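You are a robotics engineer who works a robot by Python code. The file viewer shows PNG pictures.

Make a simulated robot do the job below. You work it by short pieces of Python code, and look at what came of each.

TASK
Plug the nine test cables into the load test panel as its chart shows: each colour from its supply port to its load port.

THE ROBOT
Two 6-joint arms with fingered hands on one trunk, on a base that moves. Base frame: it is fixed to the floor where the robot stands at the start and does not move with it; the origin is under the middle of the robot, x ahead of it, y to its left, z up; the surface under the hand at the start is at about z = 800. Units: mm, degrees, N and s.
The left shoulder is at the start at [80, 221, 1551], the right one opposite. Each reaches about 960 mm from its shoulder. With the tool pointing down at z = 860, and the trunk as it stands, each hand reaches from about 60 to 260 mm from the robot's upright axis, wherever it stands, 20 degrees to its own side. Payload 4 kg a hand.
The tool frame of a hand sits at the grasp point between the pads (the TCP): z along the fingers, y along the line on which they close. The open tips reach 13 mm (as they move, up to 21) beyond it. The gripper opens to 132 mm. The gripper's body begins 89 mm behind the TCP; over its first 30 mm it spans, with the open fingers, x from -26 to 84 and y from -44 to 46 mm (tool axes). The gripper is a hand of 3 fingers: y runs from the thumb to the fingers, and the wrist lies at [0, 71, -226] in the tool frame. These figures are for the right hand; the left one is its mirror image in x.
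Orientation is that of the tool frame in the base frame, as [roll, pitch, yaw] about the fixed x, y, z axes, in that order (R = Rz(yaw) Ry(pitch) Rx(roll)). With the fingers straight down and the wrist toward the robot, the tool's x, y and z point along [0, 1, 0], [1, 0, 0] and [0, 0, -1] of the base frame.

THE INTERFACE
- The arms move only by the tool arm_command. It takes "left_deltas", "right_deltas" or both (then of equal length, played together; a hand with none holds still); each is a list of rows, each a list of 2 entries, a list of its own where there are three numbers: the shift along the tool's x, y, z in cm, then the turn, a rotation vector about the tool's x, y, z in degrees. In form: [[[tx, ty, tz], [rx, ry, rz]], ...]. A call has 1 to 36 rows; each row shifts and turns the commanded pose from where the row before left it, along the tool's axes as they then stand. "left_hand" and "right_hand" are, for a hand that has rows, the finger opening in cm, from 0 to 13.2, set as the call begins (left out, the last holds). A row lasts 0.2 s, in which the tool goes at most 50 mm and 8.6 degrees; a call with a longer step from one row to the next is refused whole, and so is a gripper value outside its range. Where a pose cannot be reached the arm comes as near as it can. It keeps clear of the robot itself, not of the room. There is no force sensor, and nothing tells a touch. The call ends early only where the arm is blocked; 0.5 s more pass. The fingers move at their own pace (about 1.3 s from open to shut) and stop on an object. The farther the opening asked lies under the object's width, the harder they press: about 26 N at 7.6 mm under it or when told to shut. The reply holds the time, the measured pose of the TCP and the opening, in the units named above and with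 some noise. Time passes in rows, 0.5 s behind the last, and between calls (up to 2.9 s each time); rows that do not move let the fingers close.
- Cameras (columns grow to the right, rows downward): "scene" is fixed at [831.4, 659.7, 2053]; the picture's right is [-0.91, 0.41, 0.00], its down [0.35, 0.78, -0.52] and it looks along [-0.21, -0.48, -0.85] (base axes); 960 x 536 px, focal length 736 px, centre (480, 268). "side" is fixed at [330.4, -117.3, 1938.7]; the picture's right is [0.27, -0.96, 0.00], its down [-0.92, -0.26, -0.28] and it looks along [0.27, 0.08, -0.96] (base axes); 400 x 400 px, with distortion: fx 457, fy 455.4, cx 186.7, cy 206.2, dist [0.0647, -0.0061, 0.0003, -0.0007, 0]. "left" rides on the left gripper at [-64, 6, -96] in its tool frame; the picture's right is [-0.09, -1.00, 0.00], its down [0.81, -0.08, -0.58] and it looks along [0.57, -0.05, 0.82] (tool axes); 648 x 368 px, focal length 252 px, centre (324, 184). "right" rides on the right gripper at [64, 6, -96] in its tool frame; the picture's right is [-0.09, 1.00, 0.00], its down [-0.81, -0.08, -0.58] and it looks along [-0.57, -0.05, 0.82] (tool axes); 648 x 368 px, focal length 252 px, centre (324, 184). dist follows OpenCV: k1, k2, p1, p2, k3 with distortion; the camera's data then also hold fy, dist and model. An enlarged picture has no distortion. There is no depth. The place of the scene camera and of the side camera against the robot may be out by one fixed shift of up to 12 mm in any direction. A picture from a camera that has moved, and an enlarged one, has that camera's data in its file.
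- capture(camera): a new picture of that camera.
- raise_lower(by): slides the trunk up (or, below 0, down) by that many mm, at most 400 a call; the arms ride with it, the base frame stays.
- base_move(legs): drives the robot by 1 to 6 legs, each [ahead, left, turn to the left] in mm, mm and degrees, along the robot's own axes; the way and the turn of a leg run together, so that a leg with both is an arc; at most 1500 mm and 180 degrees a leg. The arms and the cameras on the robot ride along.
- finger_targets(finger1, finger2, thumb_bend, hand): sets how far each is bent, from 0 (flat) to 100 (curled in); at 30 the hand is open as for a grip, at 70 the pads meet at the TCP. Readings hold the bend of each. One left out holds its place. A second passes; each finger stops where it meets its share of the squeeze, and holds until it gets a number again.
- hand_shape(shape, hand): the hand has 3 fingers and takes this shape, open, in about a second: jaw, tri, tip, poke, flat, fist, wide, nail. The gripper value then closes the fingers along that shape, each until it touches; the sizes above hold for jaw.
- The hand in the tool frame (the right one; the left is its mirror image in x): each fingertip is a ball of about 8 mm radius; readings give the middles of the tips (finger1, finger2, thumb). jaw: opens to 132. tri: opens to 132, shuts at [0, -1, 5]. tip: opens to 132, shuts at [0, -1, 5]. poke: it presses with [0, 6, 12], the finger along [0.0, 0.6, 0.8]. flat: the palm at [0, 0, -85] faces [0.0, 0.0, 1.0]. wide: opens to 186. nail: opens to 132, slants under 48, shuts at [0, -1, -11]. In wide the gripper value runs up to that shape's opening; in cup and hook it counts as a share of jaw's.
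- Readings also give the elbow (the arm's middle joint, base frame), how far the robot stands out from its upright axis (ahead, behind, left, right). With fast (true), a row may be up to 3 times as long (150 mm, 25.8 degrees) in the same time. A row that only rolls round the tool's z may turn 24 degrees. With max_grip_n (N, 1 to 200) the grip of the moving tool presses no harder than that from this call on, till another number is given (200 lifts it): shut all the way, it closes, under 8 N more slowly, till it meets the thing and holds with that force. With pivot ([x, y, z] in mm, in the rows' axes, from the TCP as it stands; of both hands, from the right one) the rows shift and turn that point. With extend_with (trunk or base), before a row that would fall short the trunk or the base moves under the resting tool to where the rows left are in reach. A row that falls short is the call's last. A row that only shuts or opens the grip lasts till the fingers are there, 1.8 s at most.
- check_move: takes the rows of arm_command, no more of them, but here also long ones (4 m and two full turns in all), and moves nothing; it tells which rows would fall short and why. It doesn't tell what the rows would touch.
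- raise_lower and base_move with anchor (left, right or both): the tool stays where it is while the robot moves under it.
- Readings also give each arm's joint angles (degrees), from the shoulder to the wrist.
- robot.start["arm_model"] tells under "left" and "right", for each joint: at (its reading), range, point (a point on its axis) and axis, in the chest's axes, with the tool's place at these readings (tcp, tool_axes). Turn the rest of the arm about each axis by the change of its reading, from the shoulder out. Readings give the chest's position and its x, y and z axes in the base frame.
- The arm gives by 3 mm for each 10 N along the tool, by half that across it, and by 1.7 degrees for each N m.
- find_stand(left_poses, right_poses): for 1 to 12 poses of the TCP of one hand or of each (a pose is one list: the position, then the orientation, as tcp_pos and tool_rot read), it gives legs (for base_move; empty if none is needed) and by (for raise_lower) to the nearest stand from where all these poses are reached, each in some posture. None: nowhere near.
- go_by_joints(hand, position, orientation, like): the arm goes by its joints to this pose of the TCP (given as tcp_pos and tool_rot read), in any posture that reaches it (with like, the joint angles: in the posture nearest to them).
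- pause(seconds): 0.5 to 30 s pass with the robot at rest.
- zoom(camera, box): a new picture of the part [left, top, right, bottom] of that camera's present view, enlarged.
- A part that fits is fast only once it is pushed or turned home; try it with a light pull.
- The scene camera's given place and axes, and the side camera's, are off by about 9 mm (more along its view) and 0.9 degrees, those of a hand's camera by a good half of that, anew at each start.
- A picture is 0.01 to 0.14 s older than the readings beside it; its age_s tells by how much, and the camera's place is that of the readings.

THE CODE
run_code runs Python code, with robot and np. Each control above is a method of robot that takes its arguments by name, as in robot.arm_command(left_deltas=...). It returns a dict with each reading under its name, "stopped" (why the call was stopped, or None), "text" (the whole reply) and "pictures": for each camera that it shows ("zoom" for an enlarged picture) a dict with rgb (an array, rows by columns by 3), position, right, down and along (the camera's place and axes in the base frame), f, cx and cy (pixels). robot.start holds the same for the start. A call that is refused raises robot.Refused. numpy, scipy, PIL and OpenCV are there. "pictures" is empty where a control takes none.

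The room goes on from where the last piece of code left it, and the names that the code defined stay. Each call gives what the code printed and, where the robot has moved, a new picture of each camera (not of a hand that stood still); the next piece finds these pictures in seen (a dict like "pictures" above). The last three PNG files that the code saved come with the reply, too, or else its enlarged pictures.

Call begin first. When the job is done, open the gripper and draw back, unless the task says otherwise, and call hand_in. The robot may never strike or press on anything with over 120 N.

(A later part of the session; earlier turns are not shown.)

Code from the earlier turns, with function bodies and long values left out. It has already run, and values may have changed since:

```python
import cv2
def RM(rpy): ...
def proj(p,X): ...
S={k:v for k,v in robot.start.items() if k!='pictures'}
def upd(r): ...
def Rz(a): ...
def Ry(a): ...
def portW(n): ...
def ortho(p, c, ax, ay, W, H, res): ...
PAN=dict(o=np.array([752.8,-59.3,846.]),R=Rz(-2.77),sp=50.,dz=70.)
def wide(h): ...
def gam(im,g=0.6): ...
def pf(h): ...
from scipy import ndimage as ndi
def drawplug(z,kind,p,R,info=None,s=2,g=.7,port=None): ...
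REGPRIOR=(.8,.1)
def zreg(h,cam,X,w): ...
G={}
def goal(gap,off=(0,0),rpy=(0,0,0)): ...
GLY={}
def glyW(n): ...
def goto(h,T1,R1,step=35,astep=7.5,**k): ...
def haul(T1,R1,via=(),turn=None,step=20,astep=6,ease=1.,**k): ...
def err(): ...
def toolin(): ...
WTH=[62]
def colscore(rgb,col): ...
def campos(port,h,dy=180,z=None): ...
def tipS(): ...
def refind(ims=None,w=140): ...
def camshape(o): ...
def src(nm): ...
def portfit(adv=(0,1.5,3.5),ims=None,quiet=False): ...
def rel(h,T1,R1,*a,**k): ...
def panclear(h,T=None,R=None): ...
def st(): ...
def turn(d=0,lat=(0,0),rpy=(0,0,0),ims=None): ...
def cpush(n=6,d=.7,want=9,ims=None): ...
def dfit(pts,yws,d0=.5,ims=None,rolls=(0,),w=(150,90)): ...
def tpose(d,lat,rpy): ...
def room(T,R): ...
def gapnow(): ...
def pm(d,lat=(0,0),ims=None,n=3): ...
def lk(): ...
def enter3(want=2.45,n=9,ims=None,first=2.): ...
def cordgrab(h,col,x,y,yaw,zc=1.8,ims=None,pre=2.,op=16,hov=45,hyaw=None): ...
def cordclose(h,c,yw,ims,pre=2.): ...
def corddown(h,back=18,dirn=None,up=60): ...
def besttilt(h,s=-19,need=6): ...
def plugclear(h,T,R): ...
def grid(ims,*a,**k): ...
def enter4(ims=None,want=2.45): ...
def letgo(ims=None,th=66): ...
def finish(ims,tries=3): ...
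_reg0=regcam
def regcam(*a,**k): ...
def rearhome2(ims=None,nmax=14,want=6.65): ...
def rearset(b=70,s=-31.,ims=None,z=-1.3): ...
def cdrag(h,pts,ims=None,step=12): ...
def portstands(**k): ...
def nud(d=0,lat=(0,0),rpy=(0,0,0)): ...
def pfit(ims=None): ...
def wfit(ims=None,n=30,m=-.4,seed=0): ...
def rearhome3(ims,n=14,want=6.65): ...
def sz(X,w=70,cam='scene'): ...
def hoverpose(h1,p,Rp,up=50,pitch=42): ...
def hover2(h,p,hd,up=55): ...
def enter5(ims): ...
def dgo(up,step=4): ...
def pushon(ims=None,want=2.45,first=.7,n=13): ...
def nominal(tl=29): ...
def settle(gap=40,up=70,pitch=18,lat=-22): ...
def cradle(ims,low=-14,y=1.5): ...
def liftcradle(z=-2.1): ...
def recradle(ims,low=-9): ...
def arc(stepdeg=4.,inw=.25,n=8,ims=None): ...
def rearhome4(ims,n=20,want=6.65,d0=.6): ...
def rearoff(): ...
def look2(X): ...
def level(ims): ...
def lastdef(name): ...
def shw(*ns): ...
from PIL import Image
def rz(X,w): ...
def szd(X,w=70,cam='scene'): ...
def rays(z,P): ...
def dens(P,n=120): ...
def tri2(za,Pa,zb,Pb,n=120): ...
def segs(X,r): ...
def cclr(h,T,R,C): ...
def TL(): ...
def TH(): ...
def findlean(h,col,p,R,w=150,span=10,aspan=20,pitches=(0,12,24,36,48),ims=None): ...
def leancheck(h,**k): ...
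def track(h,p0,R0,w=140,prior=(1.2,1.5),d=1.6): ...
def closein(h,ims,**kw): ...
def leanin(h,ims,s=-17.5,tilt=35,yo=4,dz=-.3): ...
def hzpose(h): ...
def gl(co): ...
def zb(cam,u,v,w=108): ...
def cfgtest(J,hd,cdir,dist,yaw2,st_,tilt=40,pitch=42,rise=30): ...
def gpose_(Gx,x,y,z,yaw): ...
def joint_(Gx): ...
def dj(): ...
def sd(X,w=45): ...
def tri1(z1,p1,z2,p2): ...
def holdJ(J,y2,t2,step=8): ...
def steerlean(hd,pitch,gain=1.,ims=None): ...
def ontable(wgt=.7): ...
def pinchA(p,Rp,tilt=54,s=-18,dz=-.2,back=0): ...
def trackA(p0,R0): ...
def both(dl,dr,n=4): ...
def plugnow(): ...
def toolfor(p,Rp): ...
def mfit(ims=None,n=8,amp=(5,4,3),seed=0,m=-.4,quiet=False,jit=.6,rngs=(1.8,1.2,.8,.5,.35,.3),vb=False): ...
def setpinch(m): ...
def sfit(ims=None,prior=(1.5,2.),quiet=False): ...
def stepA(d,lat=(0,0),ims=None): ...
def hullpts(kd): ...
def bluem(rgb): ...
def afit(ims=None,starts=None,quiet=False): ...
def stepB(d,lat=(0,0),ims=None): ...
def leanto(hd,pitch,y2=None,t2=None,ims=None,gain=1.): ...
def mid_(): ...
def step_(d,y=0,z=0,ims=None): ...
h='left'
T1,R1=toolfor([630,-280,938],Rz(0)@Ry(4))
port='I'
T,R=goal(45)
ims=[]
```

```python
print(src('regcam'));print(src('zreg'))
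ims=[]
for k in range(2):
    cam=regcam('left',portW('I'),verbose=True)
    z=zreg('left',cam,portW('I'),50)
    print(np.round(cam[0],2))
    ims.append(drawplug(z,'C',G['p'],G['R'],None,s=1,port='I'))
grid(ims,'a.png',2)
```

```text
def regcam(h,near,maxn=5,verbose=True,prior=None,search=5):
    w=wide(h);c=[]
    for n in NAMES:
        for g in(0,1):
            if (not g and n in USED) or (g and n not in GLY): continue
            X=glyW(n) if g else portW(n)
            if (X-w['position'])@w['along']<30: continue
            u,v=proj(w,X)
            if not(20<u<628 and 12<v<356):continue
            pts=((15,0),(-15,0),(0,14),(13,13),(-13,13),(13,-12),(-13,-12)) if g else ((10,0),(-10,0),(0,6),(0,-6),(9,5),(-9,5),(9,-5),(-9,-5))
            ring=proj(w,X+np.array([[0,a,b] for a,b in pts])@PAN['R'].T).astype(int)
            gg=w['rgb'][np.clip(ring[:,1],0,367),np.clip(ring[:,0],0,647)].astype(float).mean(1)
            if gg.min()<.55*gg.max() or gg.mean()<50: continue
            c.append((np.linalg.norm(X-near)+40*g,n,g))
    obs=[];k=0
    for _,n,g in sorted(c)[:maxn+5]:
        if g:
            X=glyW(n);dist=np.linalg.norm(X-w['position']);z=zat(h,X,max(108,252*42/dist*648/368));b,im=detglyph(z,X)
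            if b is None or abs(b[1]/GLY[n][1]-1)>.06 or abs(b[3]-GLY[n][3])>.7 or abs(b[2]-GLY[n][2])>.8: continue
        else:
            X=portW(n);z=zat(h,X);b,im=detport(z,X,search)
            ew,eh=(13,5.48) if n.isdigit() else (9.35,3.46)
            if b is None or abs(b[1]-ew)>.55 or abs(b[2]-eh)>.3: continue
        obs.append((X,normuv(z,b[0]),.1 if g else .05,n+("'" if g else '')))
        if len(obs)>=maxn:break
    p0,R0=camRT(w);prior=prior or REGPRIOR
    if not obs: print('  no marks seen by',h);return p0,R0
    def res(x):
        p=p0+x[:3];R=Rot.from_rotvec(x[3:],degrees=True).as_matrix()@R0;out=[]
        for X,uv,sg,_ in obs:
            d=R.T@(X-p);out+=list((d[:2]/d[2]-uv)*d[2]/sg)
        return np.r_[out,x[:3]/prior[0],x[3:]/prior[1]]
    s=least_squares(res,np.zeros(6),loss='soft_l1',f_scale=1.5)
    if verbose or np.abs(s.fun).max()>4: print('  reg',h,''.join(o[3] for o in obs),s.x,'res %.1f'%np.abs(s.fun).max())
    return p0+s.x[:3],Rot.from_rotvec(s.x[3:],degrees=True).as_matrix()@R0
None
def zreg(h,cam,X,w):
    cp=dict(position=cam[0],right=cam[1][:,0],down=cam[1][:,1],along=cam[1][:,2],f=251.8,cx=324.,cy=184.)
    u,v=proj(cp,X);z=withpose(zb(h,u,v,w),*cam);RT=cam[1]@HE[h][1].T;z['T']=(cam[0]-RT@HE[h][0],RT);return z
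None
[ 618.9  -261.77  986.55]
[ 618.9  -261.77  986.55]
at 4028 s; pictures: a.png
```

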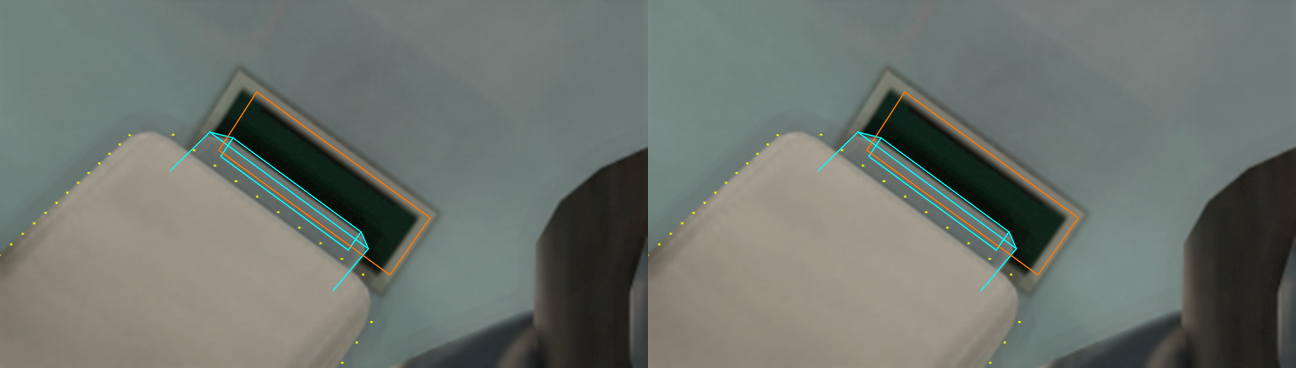

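```python
for k in('left','right'):
    cam=_reg0(k,portW('I'),verbose=True);print(k,np.round(cam[0],2))
print(REGPRIOR,GLY['I'],GLY['9'],GLY['8'])
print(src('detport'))
w=wide('left');im=np.ascontiguousarray(gam(w['rgb']))
for n in '789GHI':
    for X,c in((glyW(n),(255,255,0)),(portW(n),(255,0,255))):
        u,v=proj(w,X);cv2.circle(im,(int(u),int(v)),2,c,-1)
Image.fromarray(im).resize((1296,736)).save('a.png')
```

```text
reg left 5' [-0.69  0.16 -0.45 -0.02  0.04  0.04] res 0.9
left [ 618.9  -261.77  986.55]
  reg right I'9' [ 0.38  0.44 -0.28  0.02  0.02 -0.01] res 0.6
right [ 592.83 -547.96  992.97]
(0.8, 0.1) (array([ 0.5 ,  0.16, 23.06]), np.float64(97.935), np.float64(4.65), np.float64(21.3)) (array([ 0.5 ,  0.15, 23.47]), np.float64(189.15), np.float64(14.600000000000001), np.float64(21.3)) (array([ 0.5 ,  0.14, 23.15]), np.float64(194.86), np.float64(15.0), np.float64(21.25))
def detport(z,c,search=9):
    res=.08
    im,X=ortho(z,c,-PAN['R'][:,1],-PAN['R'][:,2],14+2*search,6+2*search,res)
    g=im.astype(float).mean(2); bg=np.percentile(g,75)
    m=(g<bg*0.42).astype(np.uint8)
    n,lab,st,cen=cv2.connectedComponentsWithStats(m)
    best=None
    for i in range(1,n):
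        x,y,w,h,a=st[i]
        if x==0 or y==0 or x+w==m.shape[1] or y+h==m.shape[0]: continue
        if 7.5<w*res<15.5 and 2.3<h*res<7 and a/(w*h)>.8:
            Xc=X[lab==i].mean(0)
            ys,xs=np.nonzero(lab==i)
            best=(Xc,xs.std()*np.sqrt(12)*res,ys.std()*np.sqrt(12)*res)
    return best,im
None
at 4028 s; pictures: a.png
```

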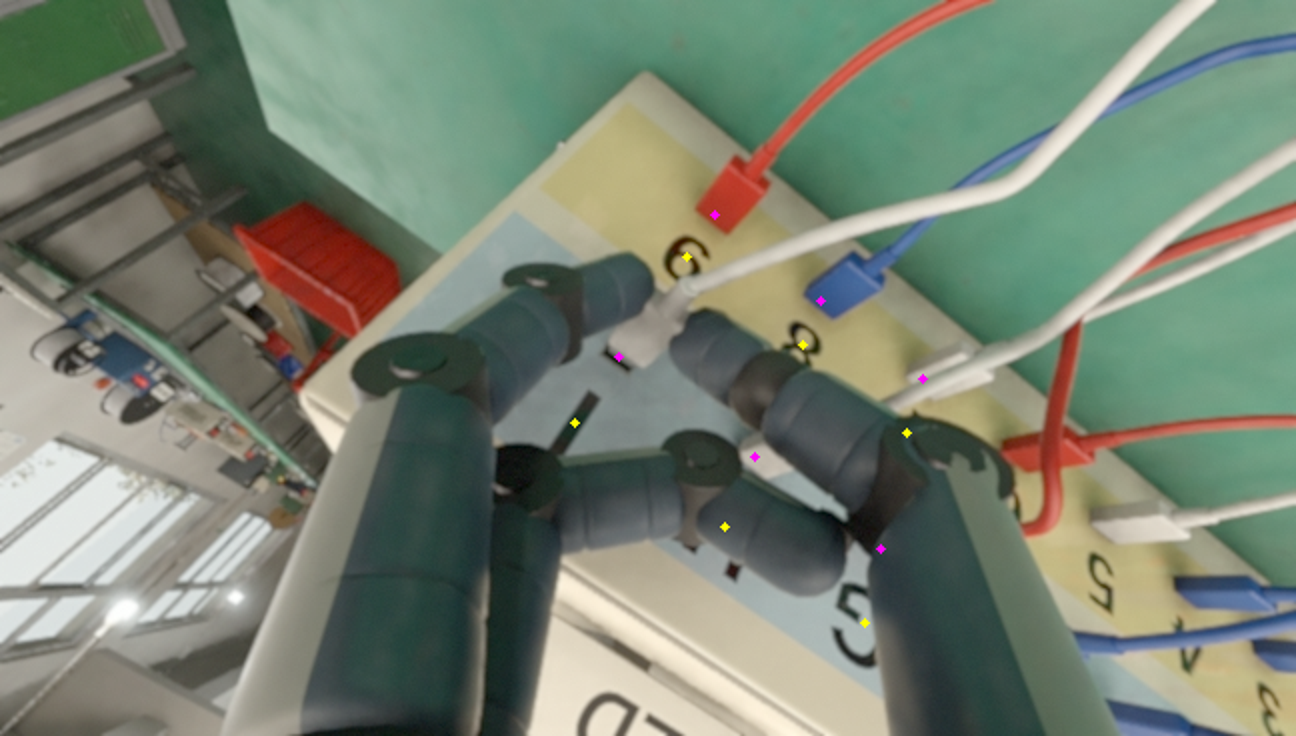

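```python
if '_reg1' not in globals(): _reg1=regcam
CORR=[np.zeros(3),True]
def portcorr(cam,dbg=None):
    X0=portW('I');z=zreg('left',cam,X0,50);res=.04
    im,X=ortho(z,X0,-PAN['R'][:,1],-PAN['R'][:,2],16,8,res);g=cv2.GaussianBlur(im.astype(np.float32).mean(2),(0,0),1.5)
    if dbg is not None: dbg.append(im)
    bg=np.median(g[:20]);m=g<bg*.5;lab,n=ndi.label(m)
    if n==0: return None
    i=1+np.argmax(ndi.sum(m,lab,range(1,n+1)));m=lab==i;cols=np.nonzero(m.any(0))[0]
    if len(cols)*res<8.5 or len(cols)*res>10.2: return None
    top=int(np.median([np.argmax(m[:,c]) for c in cols[30:-30]]));rows=[np.nonzero(m[r])[0] for r in range(top+6,top+13)]
    if any(len(r)*res<8.6 for r in rows): return None
    l,r=np.median([a[0] for a in rows]),np.median([a[-1] for a in rows]);c=(X[top,int(l)]+X[top,int(r)])/2;e=PAN['R'].T@(c-X0)-[0,0,1.73]
    return np.array([0,-e[1],-e[2]]),(r-l+1)*res
def regcam(h_,near,*a,**k):
    cam=_reg1(h_,near,*a,**k)
    if h_=='left' and CORR[1] and np.linalg.norm(near-portW('I'))<5:
        r=portcorr(cam)
        if r is not None and np.abs(r[0]).max()<1.6: CORR[0]=r[0]
        cam=(cam[0]+PAN['R']@CORR[0],cam[1])
    return cam
dbg=[];print(portcorr(_reg1('left',portW('I')),dbg))
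ims=[];mfit(ims);print(CORR)
z=zreg('left',regcam('left',portW('I')),portW('I'),50);ims.append(drawplug(z,'C',G['p'],G['R'],None,s=1,port='I'))
z=zreg('right',regcam('right',portW('I')),portW('I')-PAN['R'][:,0]*5,36);ims.append(drawplug(z,'C',G['p'],G['R'],None,s=1,port='I'))
grid(ims,'a.png',2)
```

```text
(array([ 0.  , -0.5 ,  0.27]), np.float64(9.56))
 inl 106 / 121 k 8 tip [-3.05  0.15  0.61] rpy [ 0.2 -0.7 -0.3] tilt 30.3 pinch [-19.8   0.   -0.6] 9.1 clear (np.float64(19.7), 5)
[array([ 0.  , -0.5 ,  0.27]), True]
at 4028 s; pictures: a.png
```

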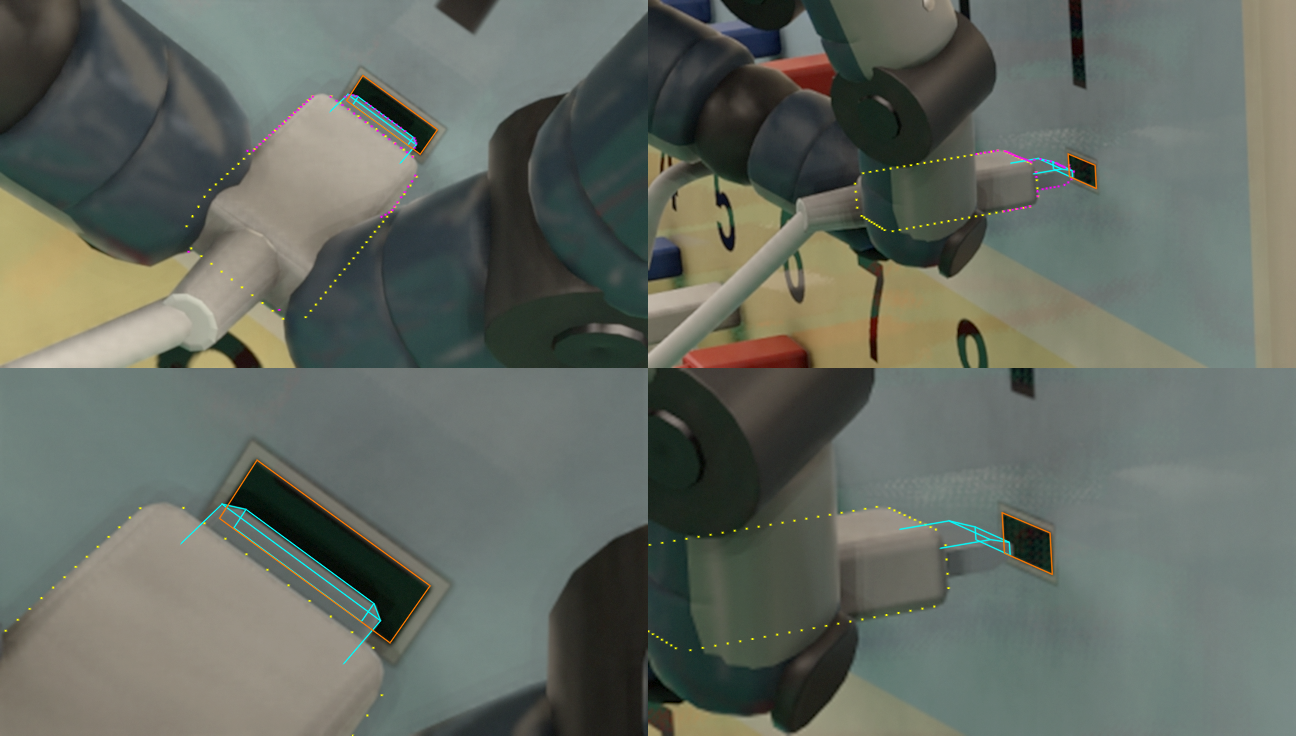

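```python
ims=[]
e,a=err()
e,a=nud(-1.7-e[0],(-e[1],-e[2]));print(CORR[0])
for k in range(4):
    if np.abs(e[1:]).max()<.25 and e[0]>-1.3: break
    e,a=nud(np.clip(-.8-e[0],0,.6),(-e[1]*.9,-e[2]*.9));print(CORR[0])
mfit(ims)
grid(ims,'a.png',2)
```

```text
inl 109 / 121 k 8 tip [-2.07  0.07 -0.11] rpy [ 0.  -0.7 -0.2] tilt 30.4 pinch [-19.9   0.   -0.5] 9.1 clear (np.float64(18.1), 5)
[ 0.   -0.12  0.11]
 inl 114 / 123 k 7 tip [-1.06 -0.03  0.12] rpy [-0.2 -2.1 -0.3] tilt 29.0 pinch [-20.1  -0.   -0.4] 9.1 clear (np.float64(19.0), 5)
[ 0.   -0.12  0.11]
 inl 115 / 123 k 7 tip [-1.08 -0.03  0.11] rpy [-0.2 -2.  -0.2] tilt 29.0 pinch [-20.1  -0.   -0.4] 9.1 clear (np.float64(19.0), 5)
at 4029 s; pictures: scene, side, a.png
```

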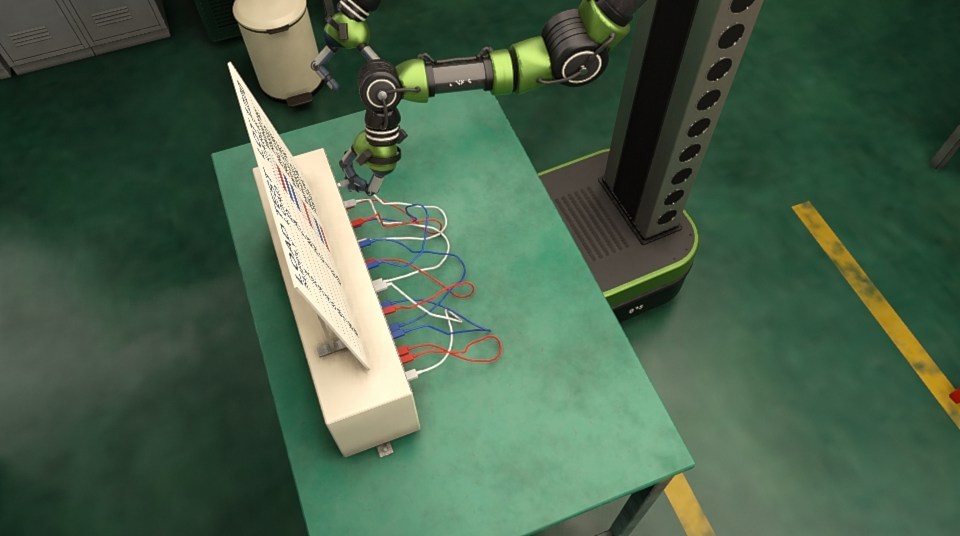

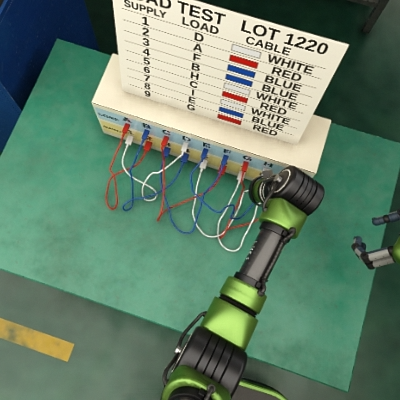

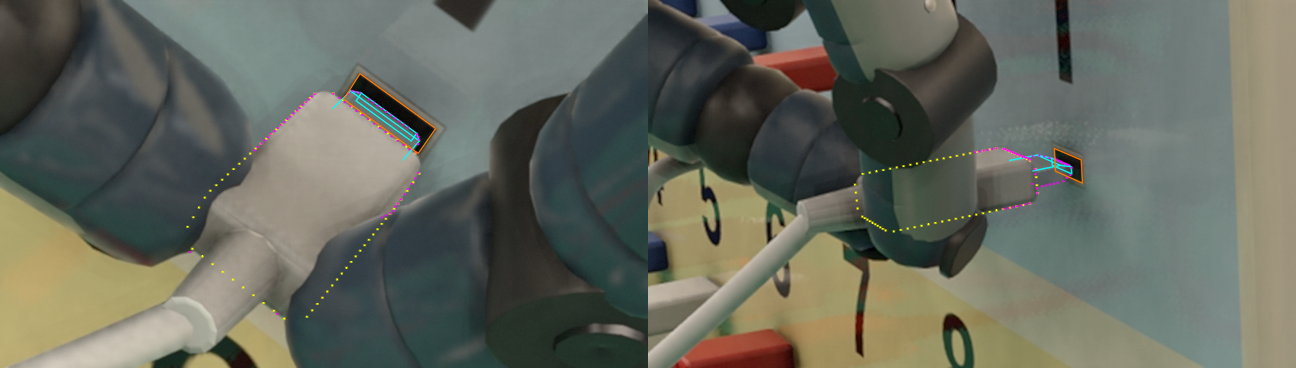

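```python
ims=[]
G['t0']=toolin();G['cum']=0;G['lat']=np.zeros(2);G['over']=0
e,a=step_(1.7,0,0)
for k in range(9):
    t=tipS().mean(0)
    if e[0]>3.3 or np.abs(a[1:]).max()>5.5 or abs(t[2])>2.3 or S['left_grip_width']<7.3 or t[0]>-13 or G['over']>4.2 or G['inf']['inl']<30: break
    e,a=step_(.7 if G['over']<2.5 else .55,np.clip(a[2]*.13,-.35,.35)*(abs(a[2])>1.2),np.clip(-a[1]*.1,-.3,.35)*(abs(a[1])>1.2))
print(panclear(h),CORR[0])
ims+=[drawplug(z,'C',G['p'],G['R'],G['inf'],s=1) for z in G['zs']]
grid(ims,'a.png',2)
```

```text
cum 1.7 over 0.5 tip [-0.07 -0.15  0.17] rpy [-0.3 -2.2 -0.2] pinch [-19.9  -0.1  -0.2] mid [-26.5  -0.2  -1.1] [66.0, 100.0, 72.0] 9.1 inl 75
 cum 2.4 over 0.2 tip [ 0.42 -0.15  0.14] rpy [-0.4 -1.7  0.1] pinch [-19.4  -0.1  -0.5] mid [-25.5  -0.3  -1.1] [66.0, 100.0, 72.0] 9.1 inl 70
 cum 3.1 over 0.2 tip [0.32 0.11 0.09] rpy [-12.1  -4.9  -6.2] pinch [-19.    0.1  -0.8] mid [-24.9   2.8  -2.9] [69.0, 100.0, 70.0] 9.4 inl 61
(np.float64(15.4), 5) [ 0.   -0.16  0.03]
at 4033 s; pictures: scene, side, a.png
```

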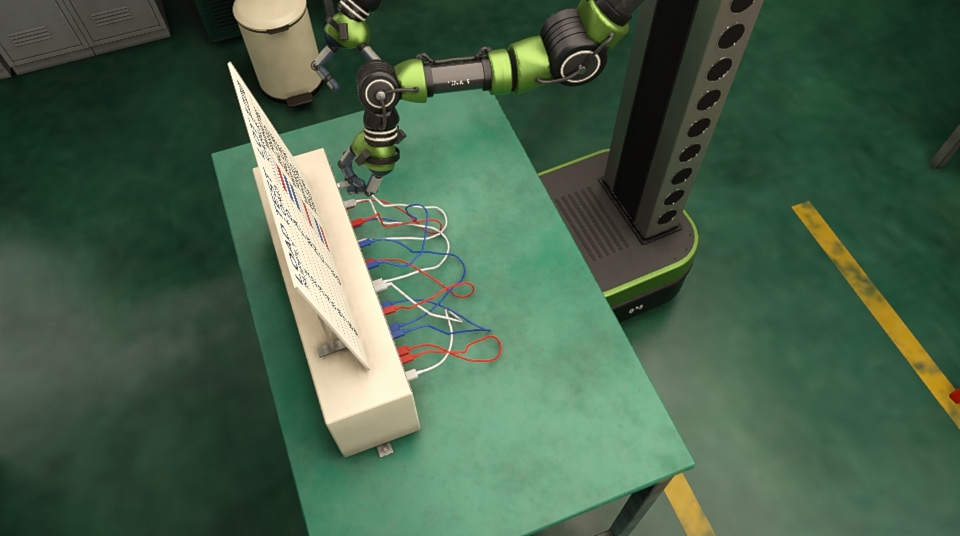

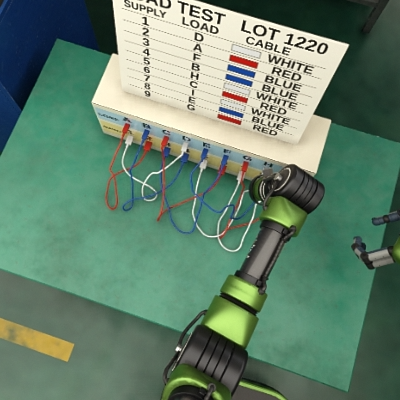

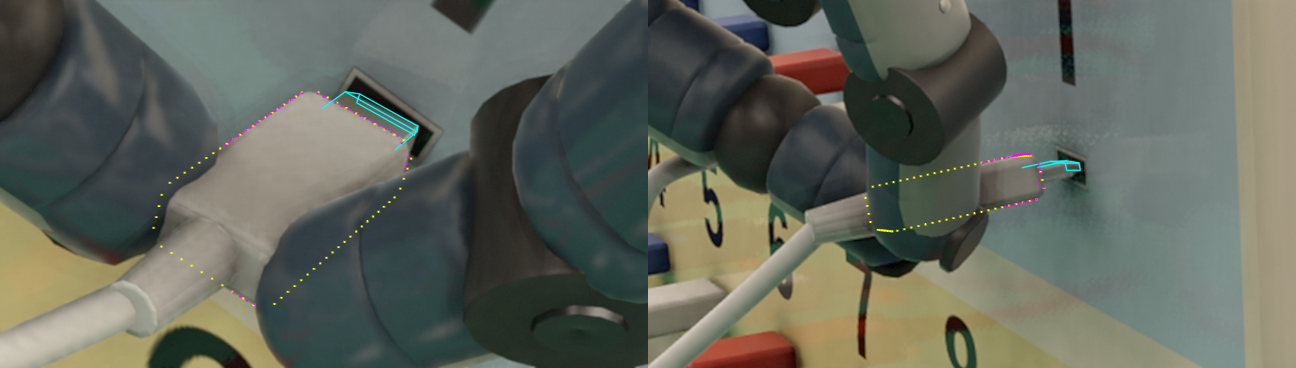

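```python
ims=[]
upd(robot.pause(seconds=.5));print(S['left_bend'],S['left_grip_width'])
rel(h,G['T']+PAN['R']@[-3.5,0,0],G['RT'],step=1.)
for k in range(3):
    upd(robot.pause(seconds=.5));print(S['left_bend'],S['left_grip_width'],S['left_fingertips'])
mfit(n=12,amp=(10,6,7));mfit(ims)
grid(ims,'a.png',2)
```

```text
[67.0, 100.0, 68.0] 8.8
[66.0, 100.0, 75.0] 8.8 [[-12.0, 13.9, 6.7], [12.1, -22.0, -44.0], [-0.3, -7.1, 2.8]]
[66.0, 100.0, 75.0] 8.8 [[-12.0, 13.9, 6.7], [12.1, -22.0, -44.0], [-0.3, -7.1, 2.8]]
[66.0, 100.0, 75.0] 8.8 [[-12.0, 13.9, 6.7], [12.1, -22.0, -44.0], [-0.3, -7.1, 2.8]]
 inl 88 / 134 k 1 tip [-1.75 -0.14  3.08] rpy [ 3.  -3.1  0.9] tilt 28.2 pinch [-19.5  -0.6  -1.5] 8.8 clear (np.float64(17.2), 5)
 inl 94 / 130 k 8 tip [-1.79 -0.03  3.07] rpy [ 4.2 -2.8  1.3] tilt 28.6 pinch [-19.4  -0.6  -1.6] 8.8 clear (np.float64(17.2), 5)
at 4036 s; pictures: scene, left, side, a.png
```

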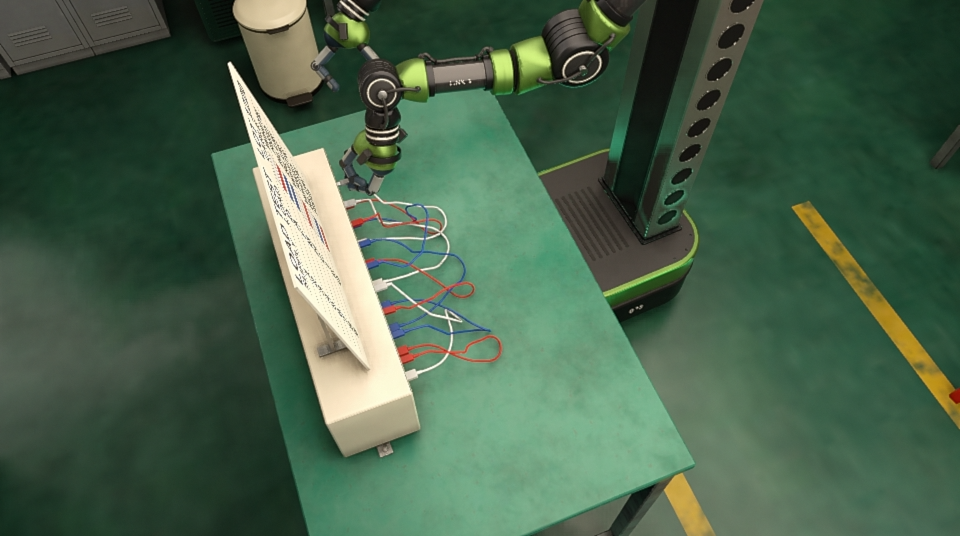

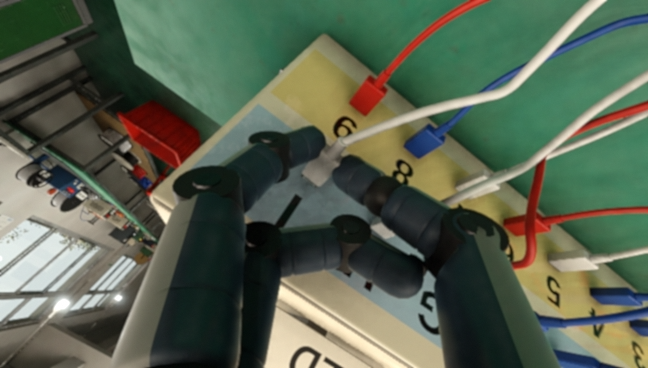

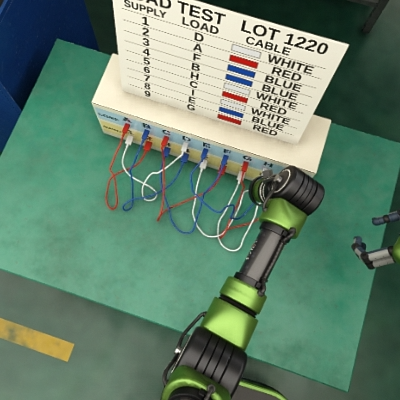

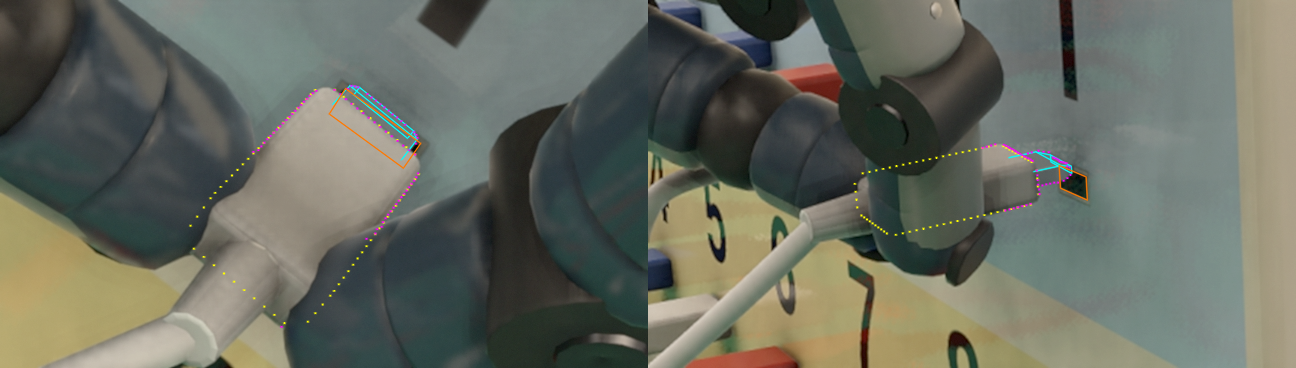

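```python
ims=[]
e,a=err()
e,a=nud(-3-e[0],(-e[1],-e[2]),(-a[0]*.9,-(a[1]+1),-a[2]*.8))
e,a=nud(-1.6-e[0],(-e[1],-e[2]),-a*(np.abs(a)>1.8)*.7)
for k in range(4):
    if np.abs(e[1:]).max()<.25 and e[0]>-1.3: break
    e,a=nud(np.clip(-.8-e[0],0,.6),(-e[1]*.9,-e[2]*.9))
mfit(ims);print(S['left_bend'],plugclear(h,*goal(-3)),CORR[0])
grid(ims,'a.png',2)
```

```text
inl 115 / 128 k 8 tip [-2.68 -1.16 -0.25] rpy [ 0.5 -2.9 -0.3] tilt 26.8 pinch [-19.3  -0.8  -0.2] 8.8 clear (np.float64(18.7), 5)
 inl 115 / 129 k 8 tip [-1.76  0.76 -0.23] rpy [ 0.3 -0.7 -1.1] tilt 26.9 pinch [-19.9  -1.    0.2] 8.8 clear (np.float64(15.6), 5)
 inl 120 / 126 k 8 tip [-1.16  0.05  0.84] rpy [ 0.1 -0.7 -0.8] tilt 26.8 pinch [-19.6  -0.9   0. ] 8.8 clear (np.float64(14.8), 5)
 inl 119 / 125 k 8 tip [-0.97 -0.19  0.06] rpy [ 0.1 -1.3 -0.8] tilt 26.3 pinch [-19.6  -0.9  -0. ] 8.8 clear (np.float64(14.6), 5)
 inl 118 / 126 k 8 tip [-1.   -0.24  0.09] rpy [ 0.1 -1.4 -1.1] tilt 26.2 pinch [-19.6  -0.9  -0. ] 8.8 clear (np.float64(14.6), 5)
[66.0, 100.0, 75.0] [(1, 'H', 11, 36.0), (29, 'G', 12, 52.0)] [ 0.   -0.48 -0.09]
at 4039 s; pictures: scene, left, side, a.png
```

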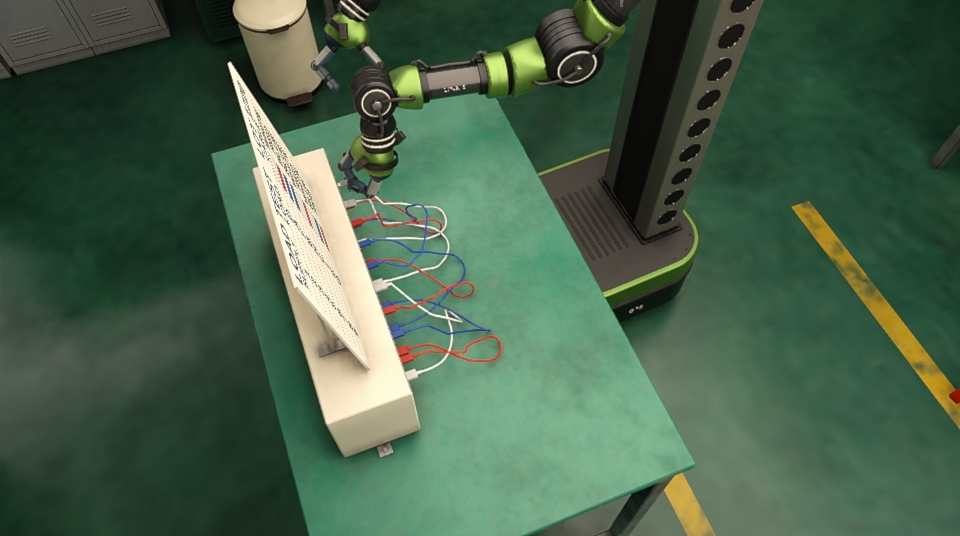

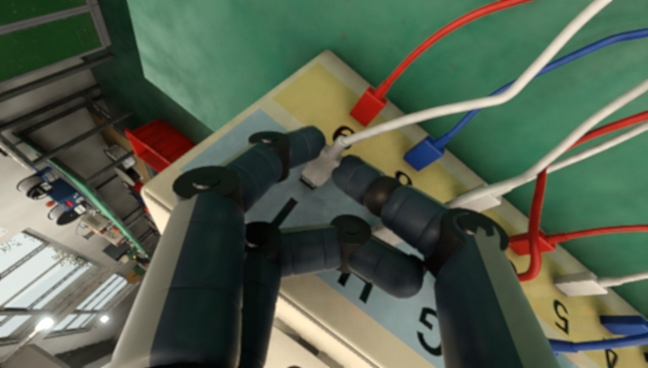

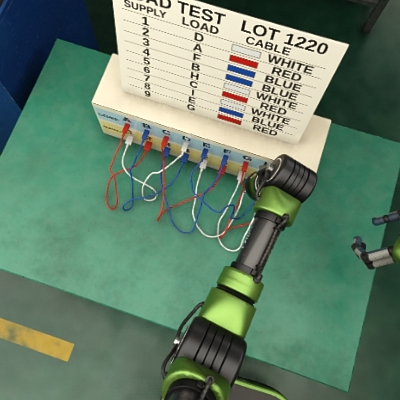

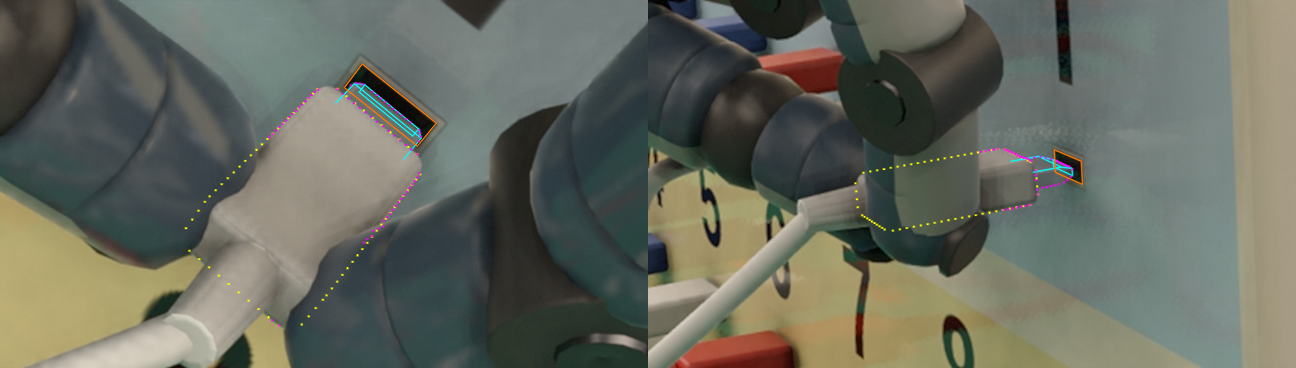

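```python
ims=[]
G['t0']=toolin();G['cum']=0;G['lat']=np.zeros(2);G['over']=0
ok=pushon(ims,2.45,2.6);print(ok,S['left_bend'],panclear(h))
grid(ims,'a.png',2)
```

```text
cum 2.6 over 0.7 tip [ 0.26 -0.1   0.44] rpy [-0.  -3.9 -0.8] pinch [-18.9  -1.    0.4] 8.8 inl 73
 cum 3.6 over 1.2 tip [ 0.69 -0.06  0.04] rpy [ 0.2 -1.2 -0.4] pinch [-18.9  -0.9  -0.3] 8.8 inl 68
 cum 4.6 over 1.6 tip [ 0.19 -0.4   0.62] rpy [ 0.3 -4.7  0.3] pinch [-18.2  -0.7  -0.5] 8.8 inl 58
 cum 5.6 over 2.2 tip [ 1.33 -0.51  0.48] rpy [-0.5 -3.6 -0.5] pinch [-19.   -0.7  -0.8] 8.7 inl 60
 cum 6.6 over 3.7 tip [ 4.5  -0.55 -0.42] rpy [-0.1  3.7 -0.3] pinch [-22.5  -0.6  -1.9] 8.7 inl 55
True [66.0, 100.0, 75.0] (np.float64(10.5), 5)
at 4042 s; pictures: scene, left, side, a.png
```

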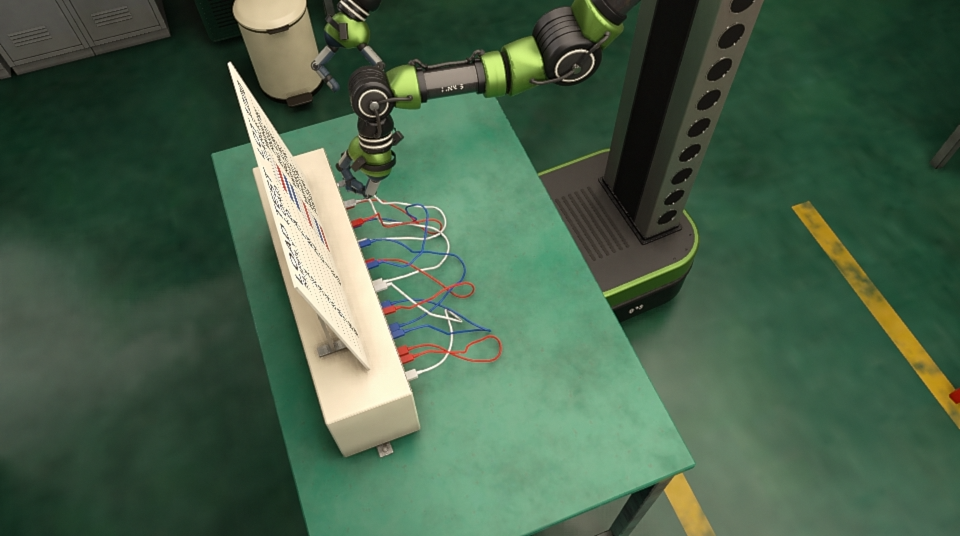

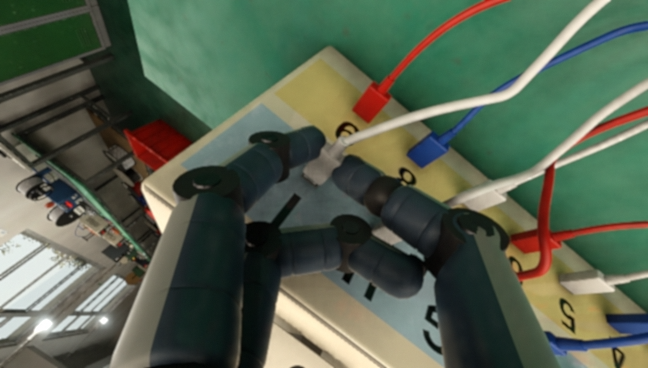

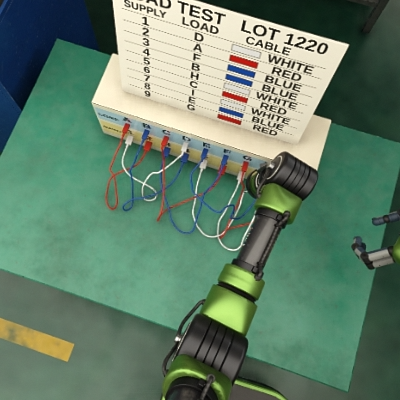

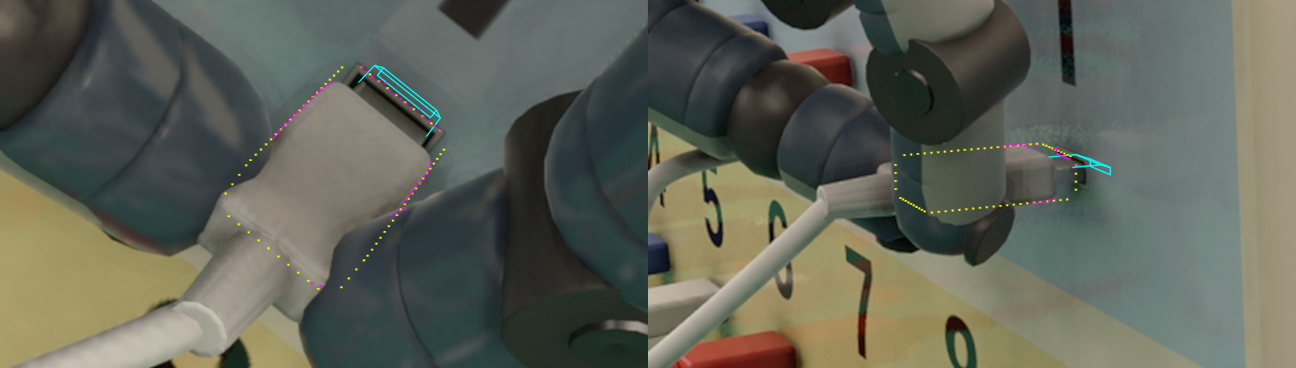

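```python
ims=[]
def setdepth(d,rpy=(0,0,0)):
    R=PAN['R']@RM(rpy);G['R']=R;G['p']=portW(G['port'])+R[:,0]*(d-6.5)
setdepth(1.3,(0,0,0));portfit(adv=(0,),ims=ims);print(mid_(),WTH)
ims+=[np.ascontiguousarray(gam(z['rgb'])[::-1,::-1]) for z in G['zs']]
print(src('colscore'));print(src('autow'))
grid(ims,'a.png',2)
```

```text
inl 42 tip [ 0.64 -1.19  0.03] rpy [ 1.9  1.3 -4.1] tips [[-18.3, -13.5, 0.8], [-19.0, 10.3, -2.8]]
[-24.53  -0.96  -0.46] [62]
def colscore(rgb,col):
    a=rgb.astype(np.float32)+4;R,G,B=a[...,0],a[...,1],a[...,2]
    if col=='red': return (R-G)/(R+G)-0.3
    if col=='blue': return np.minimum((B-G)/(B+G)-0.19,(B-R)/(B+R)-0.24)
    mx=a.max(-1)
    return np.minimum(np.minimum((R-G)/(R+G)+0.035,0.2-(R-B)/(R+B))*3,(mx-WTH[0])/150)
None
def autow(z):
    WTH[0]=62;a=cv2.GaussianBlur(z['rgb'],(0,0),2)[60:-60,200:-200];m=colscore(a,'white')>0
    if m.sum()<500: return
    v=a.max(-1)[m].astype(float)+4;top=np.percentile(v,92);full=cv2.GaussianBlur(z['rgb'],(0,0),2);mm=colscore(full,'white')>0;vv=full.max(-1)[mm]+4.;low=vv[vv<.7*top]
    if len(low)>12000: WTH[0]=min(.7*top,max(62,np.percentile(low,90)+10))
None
at 4042 s; pictures: a.png
```

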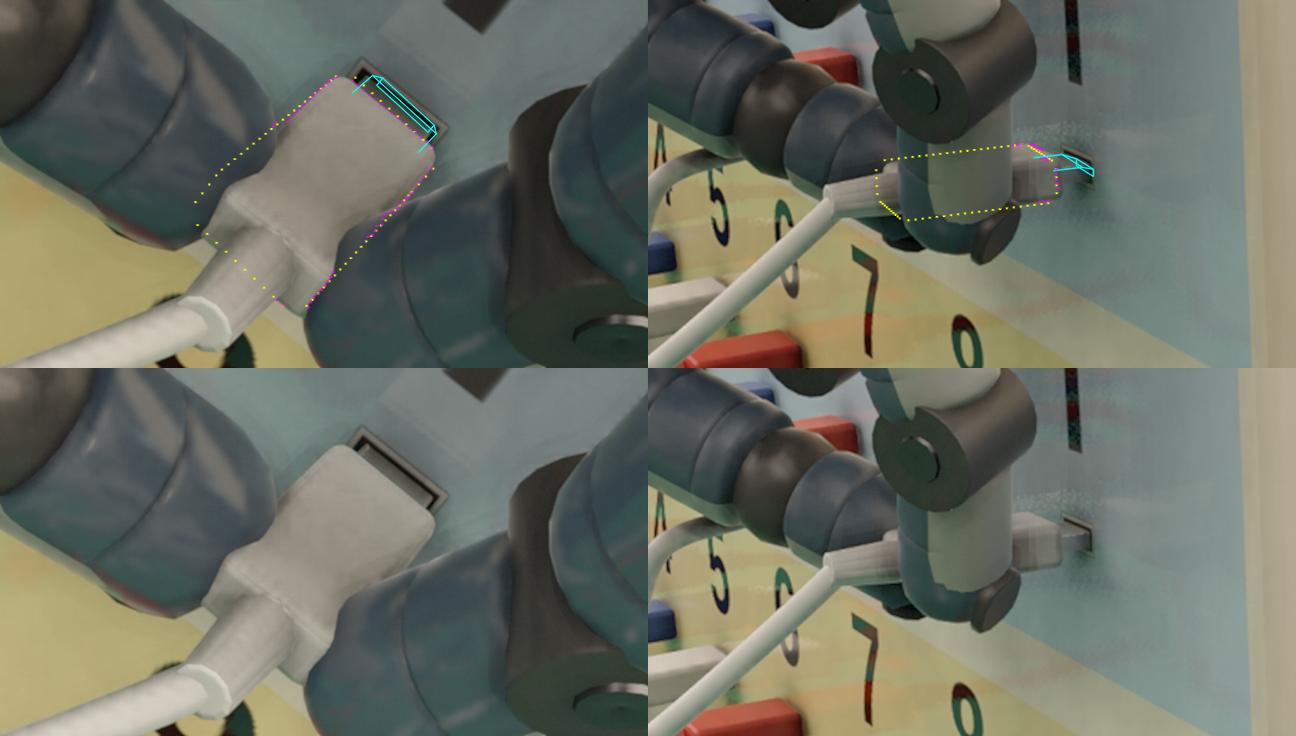

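```python
zl,zr=G['zs'];A=zl['rgb'][::-1,::-1].astype(float);B=zr['rgb'][::-1,::-1].astype(float)
def smp(A,u,v):
    c=A[v-2:v+3,u-2:u+3].mean((0,1))+4;return np.round(c),round((c[0]-c[1])/(c[0]+c[1]),3),round((c[0]-c[2])/(c[0]+c[2]),3)
for n,u,v in(('top',350,150),('front',345,90),('frontR',420,150),('side',410,185),('rear',225,215),('rearR',310,285),('bgL',300,70),('bgL2',280,100),('bgT',420,60),('bgR',460,150),('bgR2',445,170),('bezel',400,85),('fing',230,150),('fing2',400,260),('yel',150,270)): print('L',n,smp(A,u,v))
for n,u,v in(('top',385,153),('side',385,180),('sidelow',385,195),('front',405,175),('tip',425,170),('bgT',385,135),('bgB',400,215),('bgF',425,195),('bgF2',420,142),('rear',240,180),('sleeve',210,200),('thumb',320,180)): print('R',n,smp(B,u,v))
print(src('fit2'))
```

```text
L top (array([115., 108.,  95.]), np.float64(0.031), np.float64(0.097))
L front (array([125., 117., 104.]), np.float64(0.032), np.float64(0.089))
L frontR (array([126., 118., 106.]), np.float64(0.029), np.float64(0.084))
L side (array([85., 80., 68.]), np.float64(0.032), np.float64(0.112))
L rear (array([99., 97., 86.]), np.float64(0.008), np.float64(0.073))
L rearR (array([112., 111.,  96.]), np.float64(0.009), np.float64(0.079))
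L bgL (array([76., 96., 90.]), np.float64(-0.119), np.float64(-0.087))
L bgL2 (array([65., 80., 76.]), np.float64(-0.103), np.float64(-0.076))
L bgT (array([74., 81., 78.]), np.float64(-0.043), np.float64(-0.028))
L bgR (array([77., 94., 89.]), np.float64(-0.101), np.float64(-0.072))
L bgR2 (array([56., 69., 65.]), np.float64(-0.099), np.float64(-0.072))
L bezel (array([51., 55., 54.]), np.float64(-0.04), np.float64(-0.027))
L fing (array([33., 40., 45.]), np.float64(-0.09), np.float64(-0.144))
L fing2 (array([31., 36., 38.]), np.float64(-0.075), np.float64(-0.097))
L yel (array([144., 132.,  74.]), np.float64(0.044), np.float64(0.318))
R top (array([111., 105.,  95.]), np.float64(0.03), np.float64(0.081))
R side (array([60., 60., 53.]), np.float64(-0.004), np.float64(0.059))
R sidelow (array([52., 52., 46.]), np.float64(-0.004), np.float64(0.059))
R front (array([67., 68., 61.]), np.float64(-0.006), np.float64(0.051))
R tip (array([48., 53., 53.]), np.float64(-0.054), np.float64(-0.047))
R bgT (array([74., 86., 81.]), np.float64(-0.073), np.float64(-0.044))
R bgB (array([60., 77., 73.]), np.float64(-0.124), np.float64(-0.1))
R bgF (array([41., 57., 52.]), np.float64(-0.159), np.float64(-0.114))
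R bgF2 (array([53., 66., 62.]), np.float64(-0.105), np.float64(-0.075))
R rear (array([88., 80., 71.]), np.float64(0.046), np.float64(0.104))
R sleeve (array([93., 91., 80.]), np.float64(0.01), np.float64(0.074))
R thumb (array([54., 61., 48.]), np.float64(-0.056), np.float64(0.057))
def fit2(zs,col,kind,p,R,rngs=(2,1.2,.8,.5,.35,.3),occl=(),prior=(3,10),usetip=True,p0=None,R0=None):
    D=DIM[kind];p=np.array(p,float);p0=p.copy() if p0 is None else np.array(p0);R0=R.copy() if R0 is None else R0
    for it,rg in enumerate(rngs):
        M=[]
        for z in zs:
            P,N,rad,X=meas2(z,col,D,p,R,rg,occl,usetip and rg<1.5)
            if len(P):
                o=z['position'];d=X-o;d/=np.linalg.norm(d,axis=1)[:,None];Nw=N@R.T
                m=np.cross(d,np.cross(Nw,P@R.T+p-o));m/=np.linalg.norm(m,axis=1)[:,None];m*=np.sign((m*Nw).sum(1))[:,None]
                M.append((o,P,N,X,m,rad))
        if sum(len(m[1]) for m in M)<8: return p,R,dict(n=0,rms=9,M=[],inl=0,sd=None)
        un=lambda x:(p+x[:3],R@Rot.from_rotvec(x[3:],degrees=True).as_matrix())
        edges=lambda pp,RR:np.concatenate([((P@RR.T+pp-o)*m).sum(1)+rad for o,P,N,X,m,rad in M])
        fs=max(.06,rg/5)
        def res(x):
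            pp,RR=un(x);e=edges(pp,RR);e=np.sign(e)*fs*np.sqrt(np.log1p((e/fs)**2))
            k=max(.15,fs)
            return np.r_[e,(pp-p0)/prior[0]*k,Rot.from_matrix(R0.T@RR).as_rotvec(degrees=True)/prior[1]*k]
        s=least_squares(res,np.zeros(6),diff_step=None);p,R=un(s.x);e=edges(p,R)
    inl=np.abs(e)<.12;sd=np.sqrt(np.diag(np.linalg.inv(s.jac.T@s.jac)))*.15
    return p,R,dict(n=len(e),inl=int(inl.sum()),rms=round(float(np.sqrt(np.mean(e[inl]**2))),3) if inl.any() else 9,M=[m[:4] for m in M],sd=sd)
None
at 4042 s; pictures: none, as the robot has not moved
```

```python
if '_cs0' not in globals(): _cs0=colscore
DIMW=[True]
def colscore(rgb,col):
    if col!='white' or not DIMW[0]: return _cs0(rgb,col)
    a=rgb.astype(np.float32)+4;R_,G_,B_=a[...,0],a[...,1],a[...,2];rb=(R_-B_)/(R_+B_)
    return np.minimum(np.minimum(np.minimum(rb-.012,.2-rb),(R_-G_)/(R_+G_)+.035)*3,(a.max(-1)-38)/150)
ims=[]
setdepth(1.,(0,0,0));portfit(adv=(0,),ims=ims);print(mid_(),CORR[0])
pfit(ims)
grid(ims,'a.png',2)
```

```text
inl 44 tip [ 0.63 -1.21  0.06] rpy [ 1.6  1.2 -4.2] tips [[-18.2, -13.5, 0.8], [-19.0, 10.3, -2.8]]
[-24.53  -0.96  -0.46] [ 0.   -0.48 -0.09]
 inl 55 tip [ 0.52 -0.6  -0.03] rpy [ 0.4  1.1 -0.9] tips [[-18.8, -12.7, 0.6], [-18.2, 11.2, -2.4]] 8.7
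at 4042 s; pictures: a.png
```

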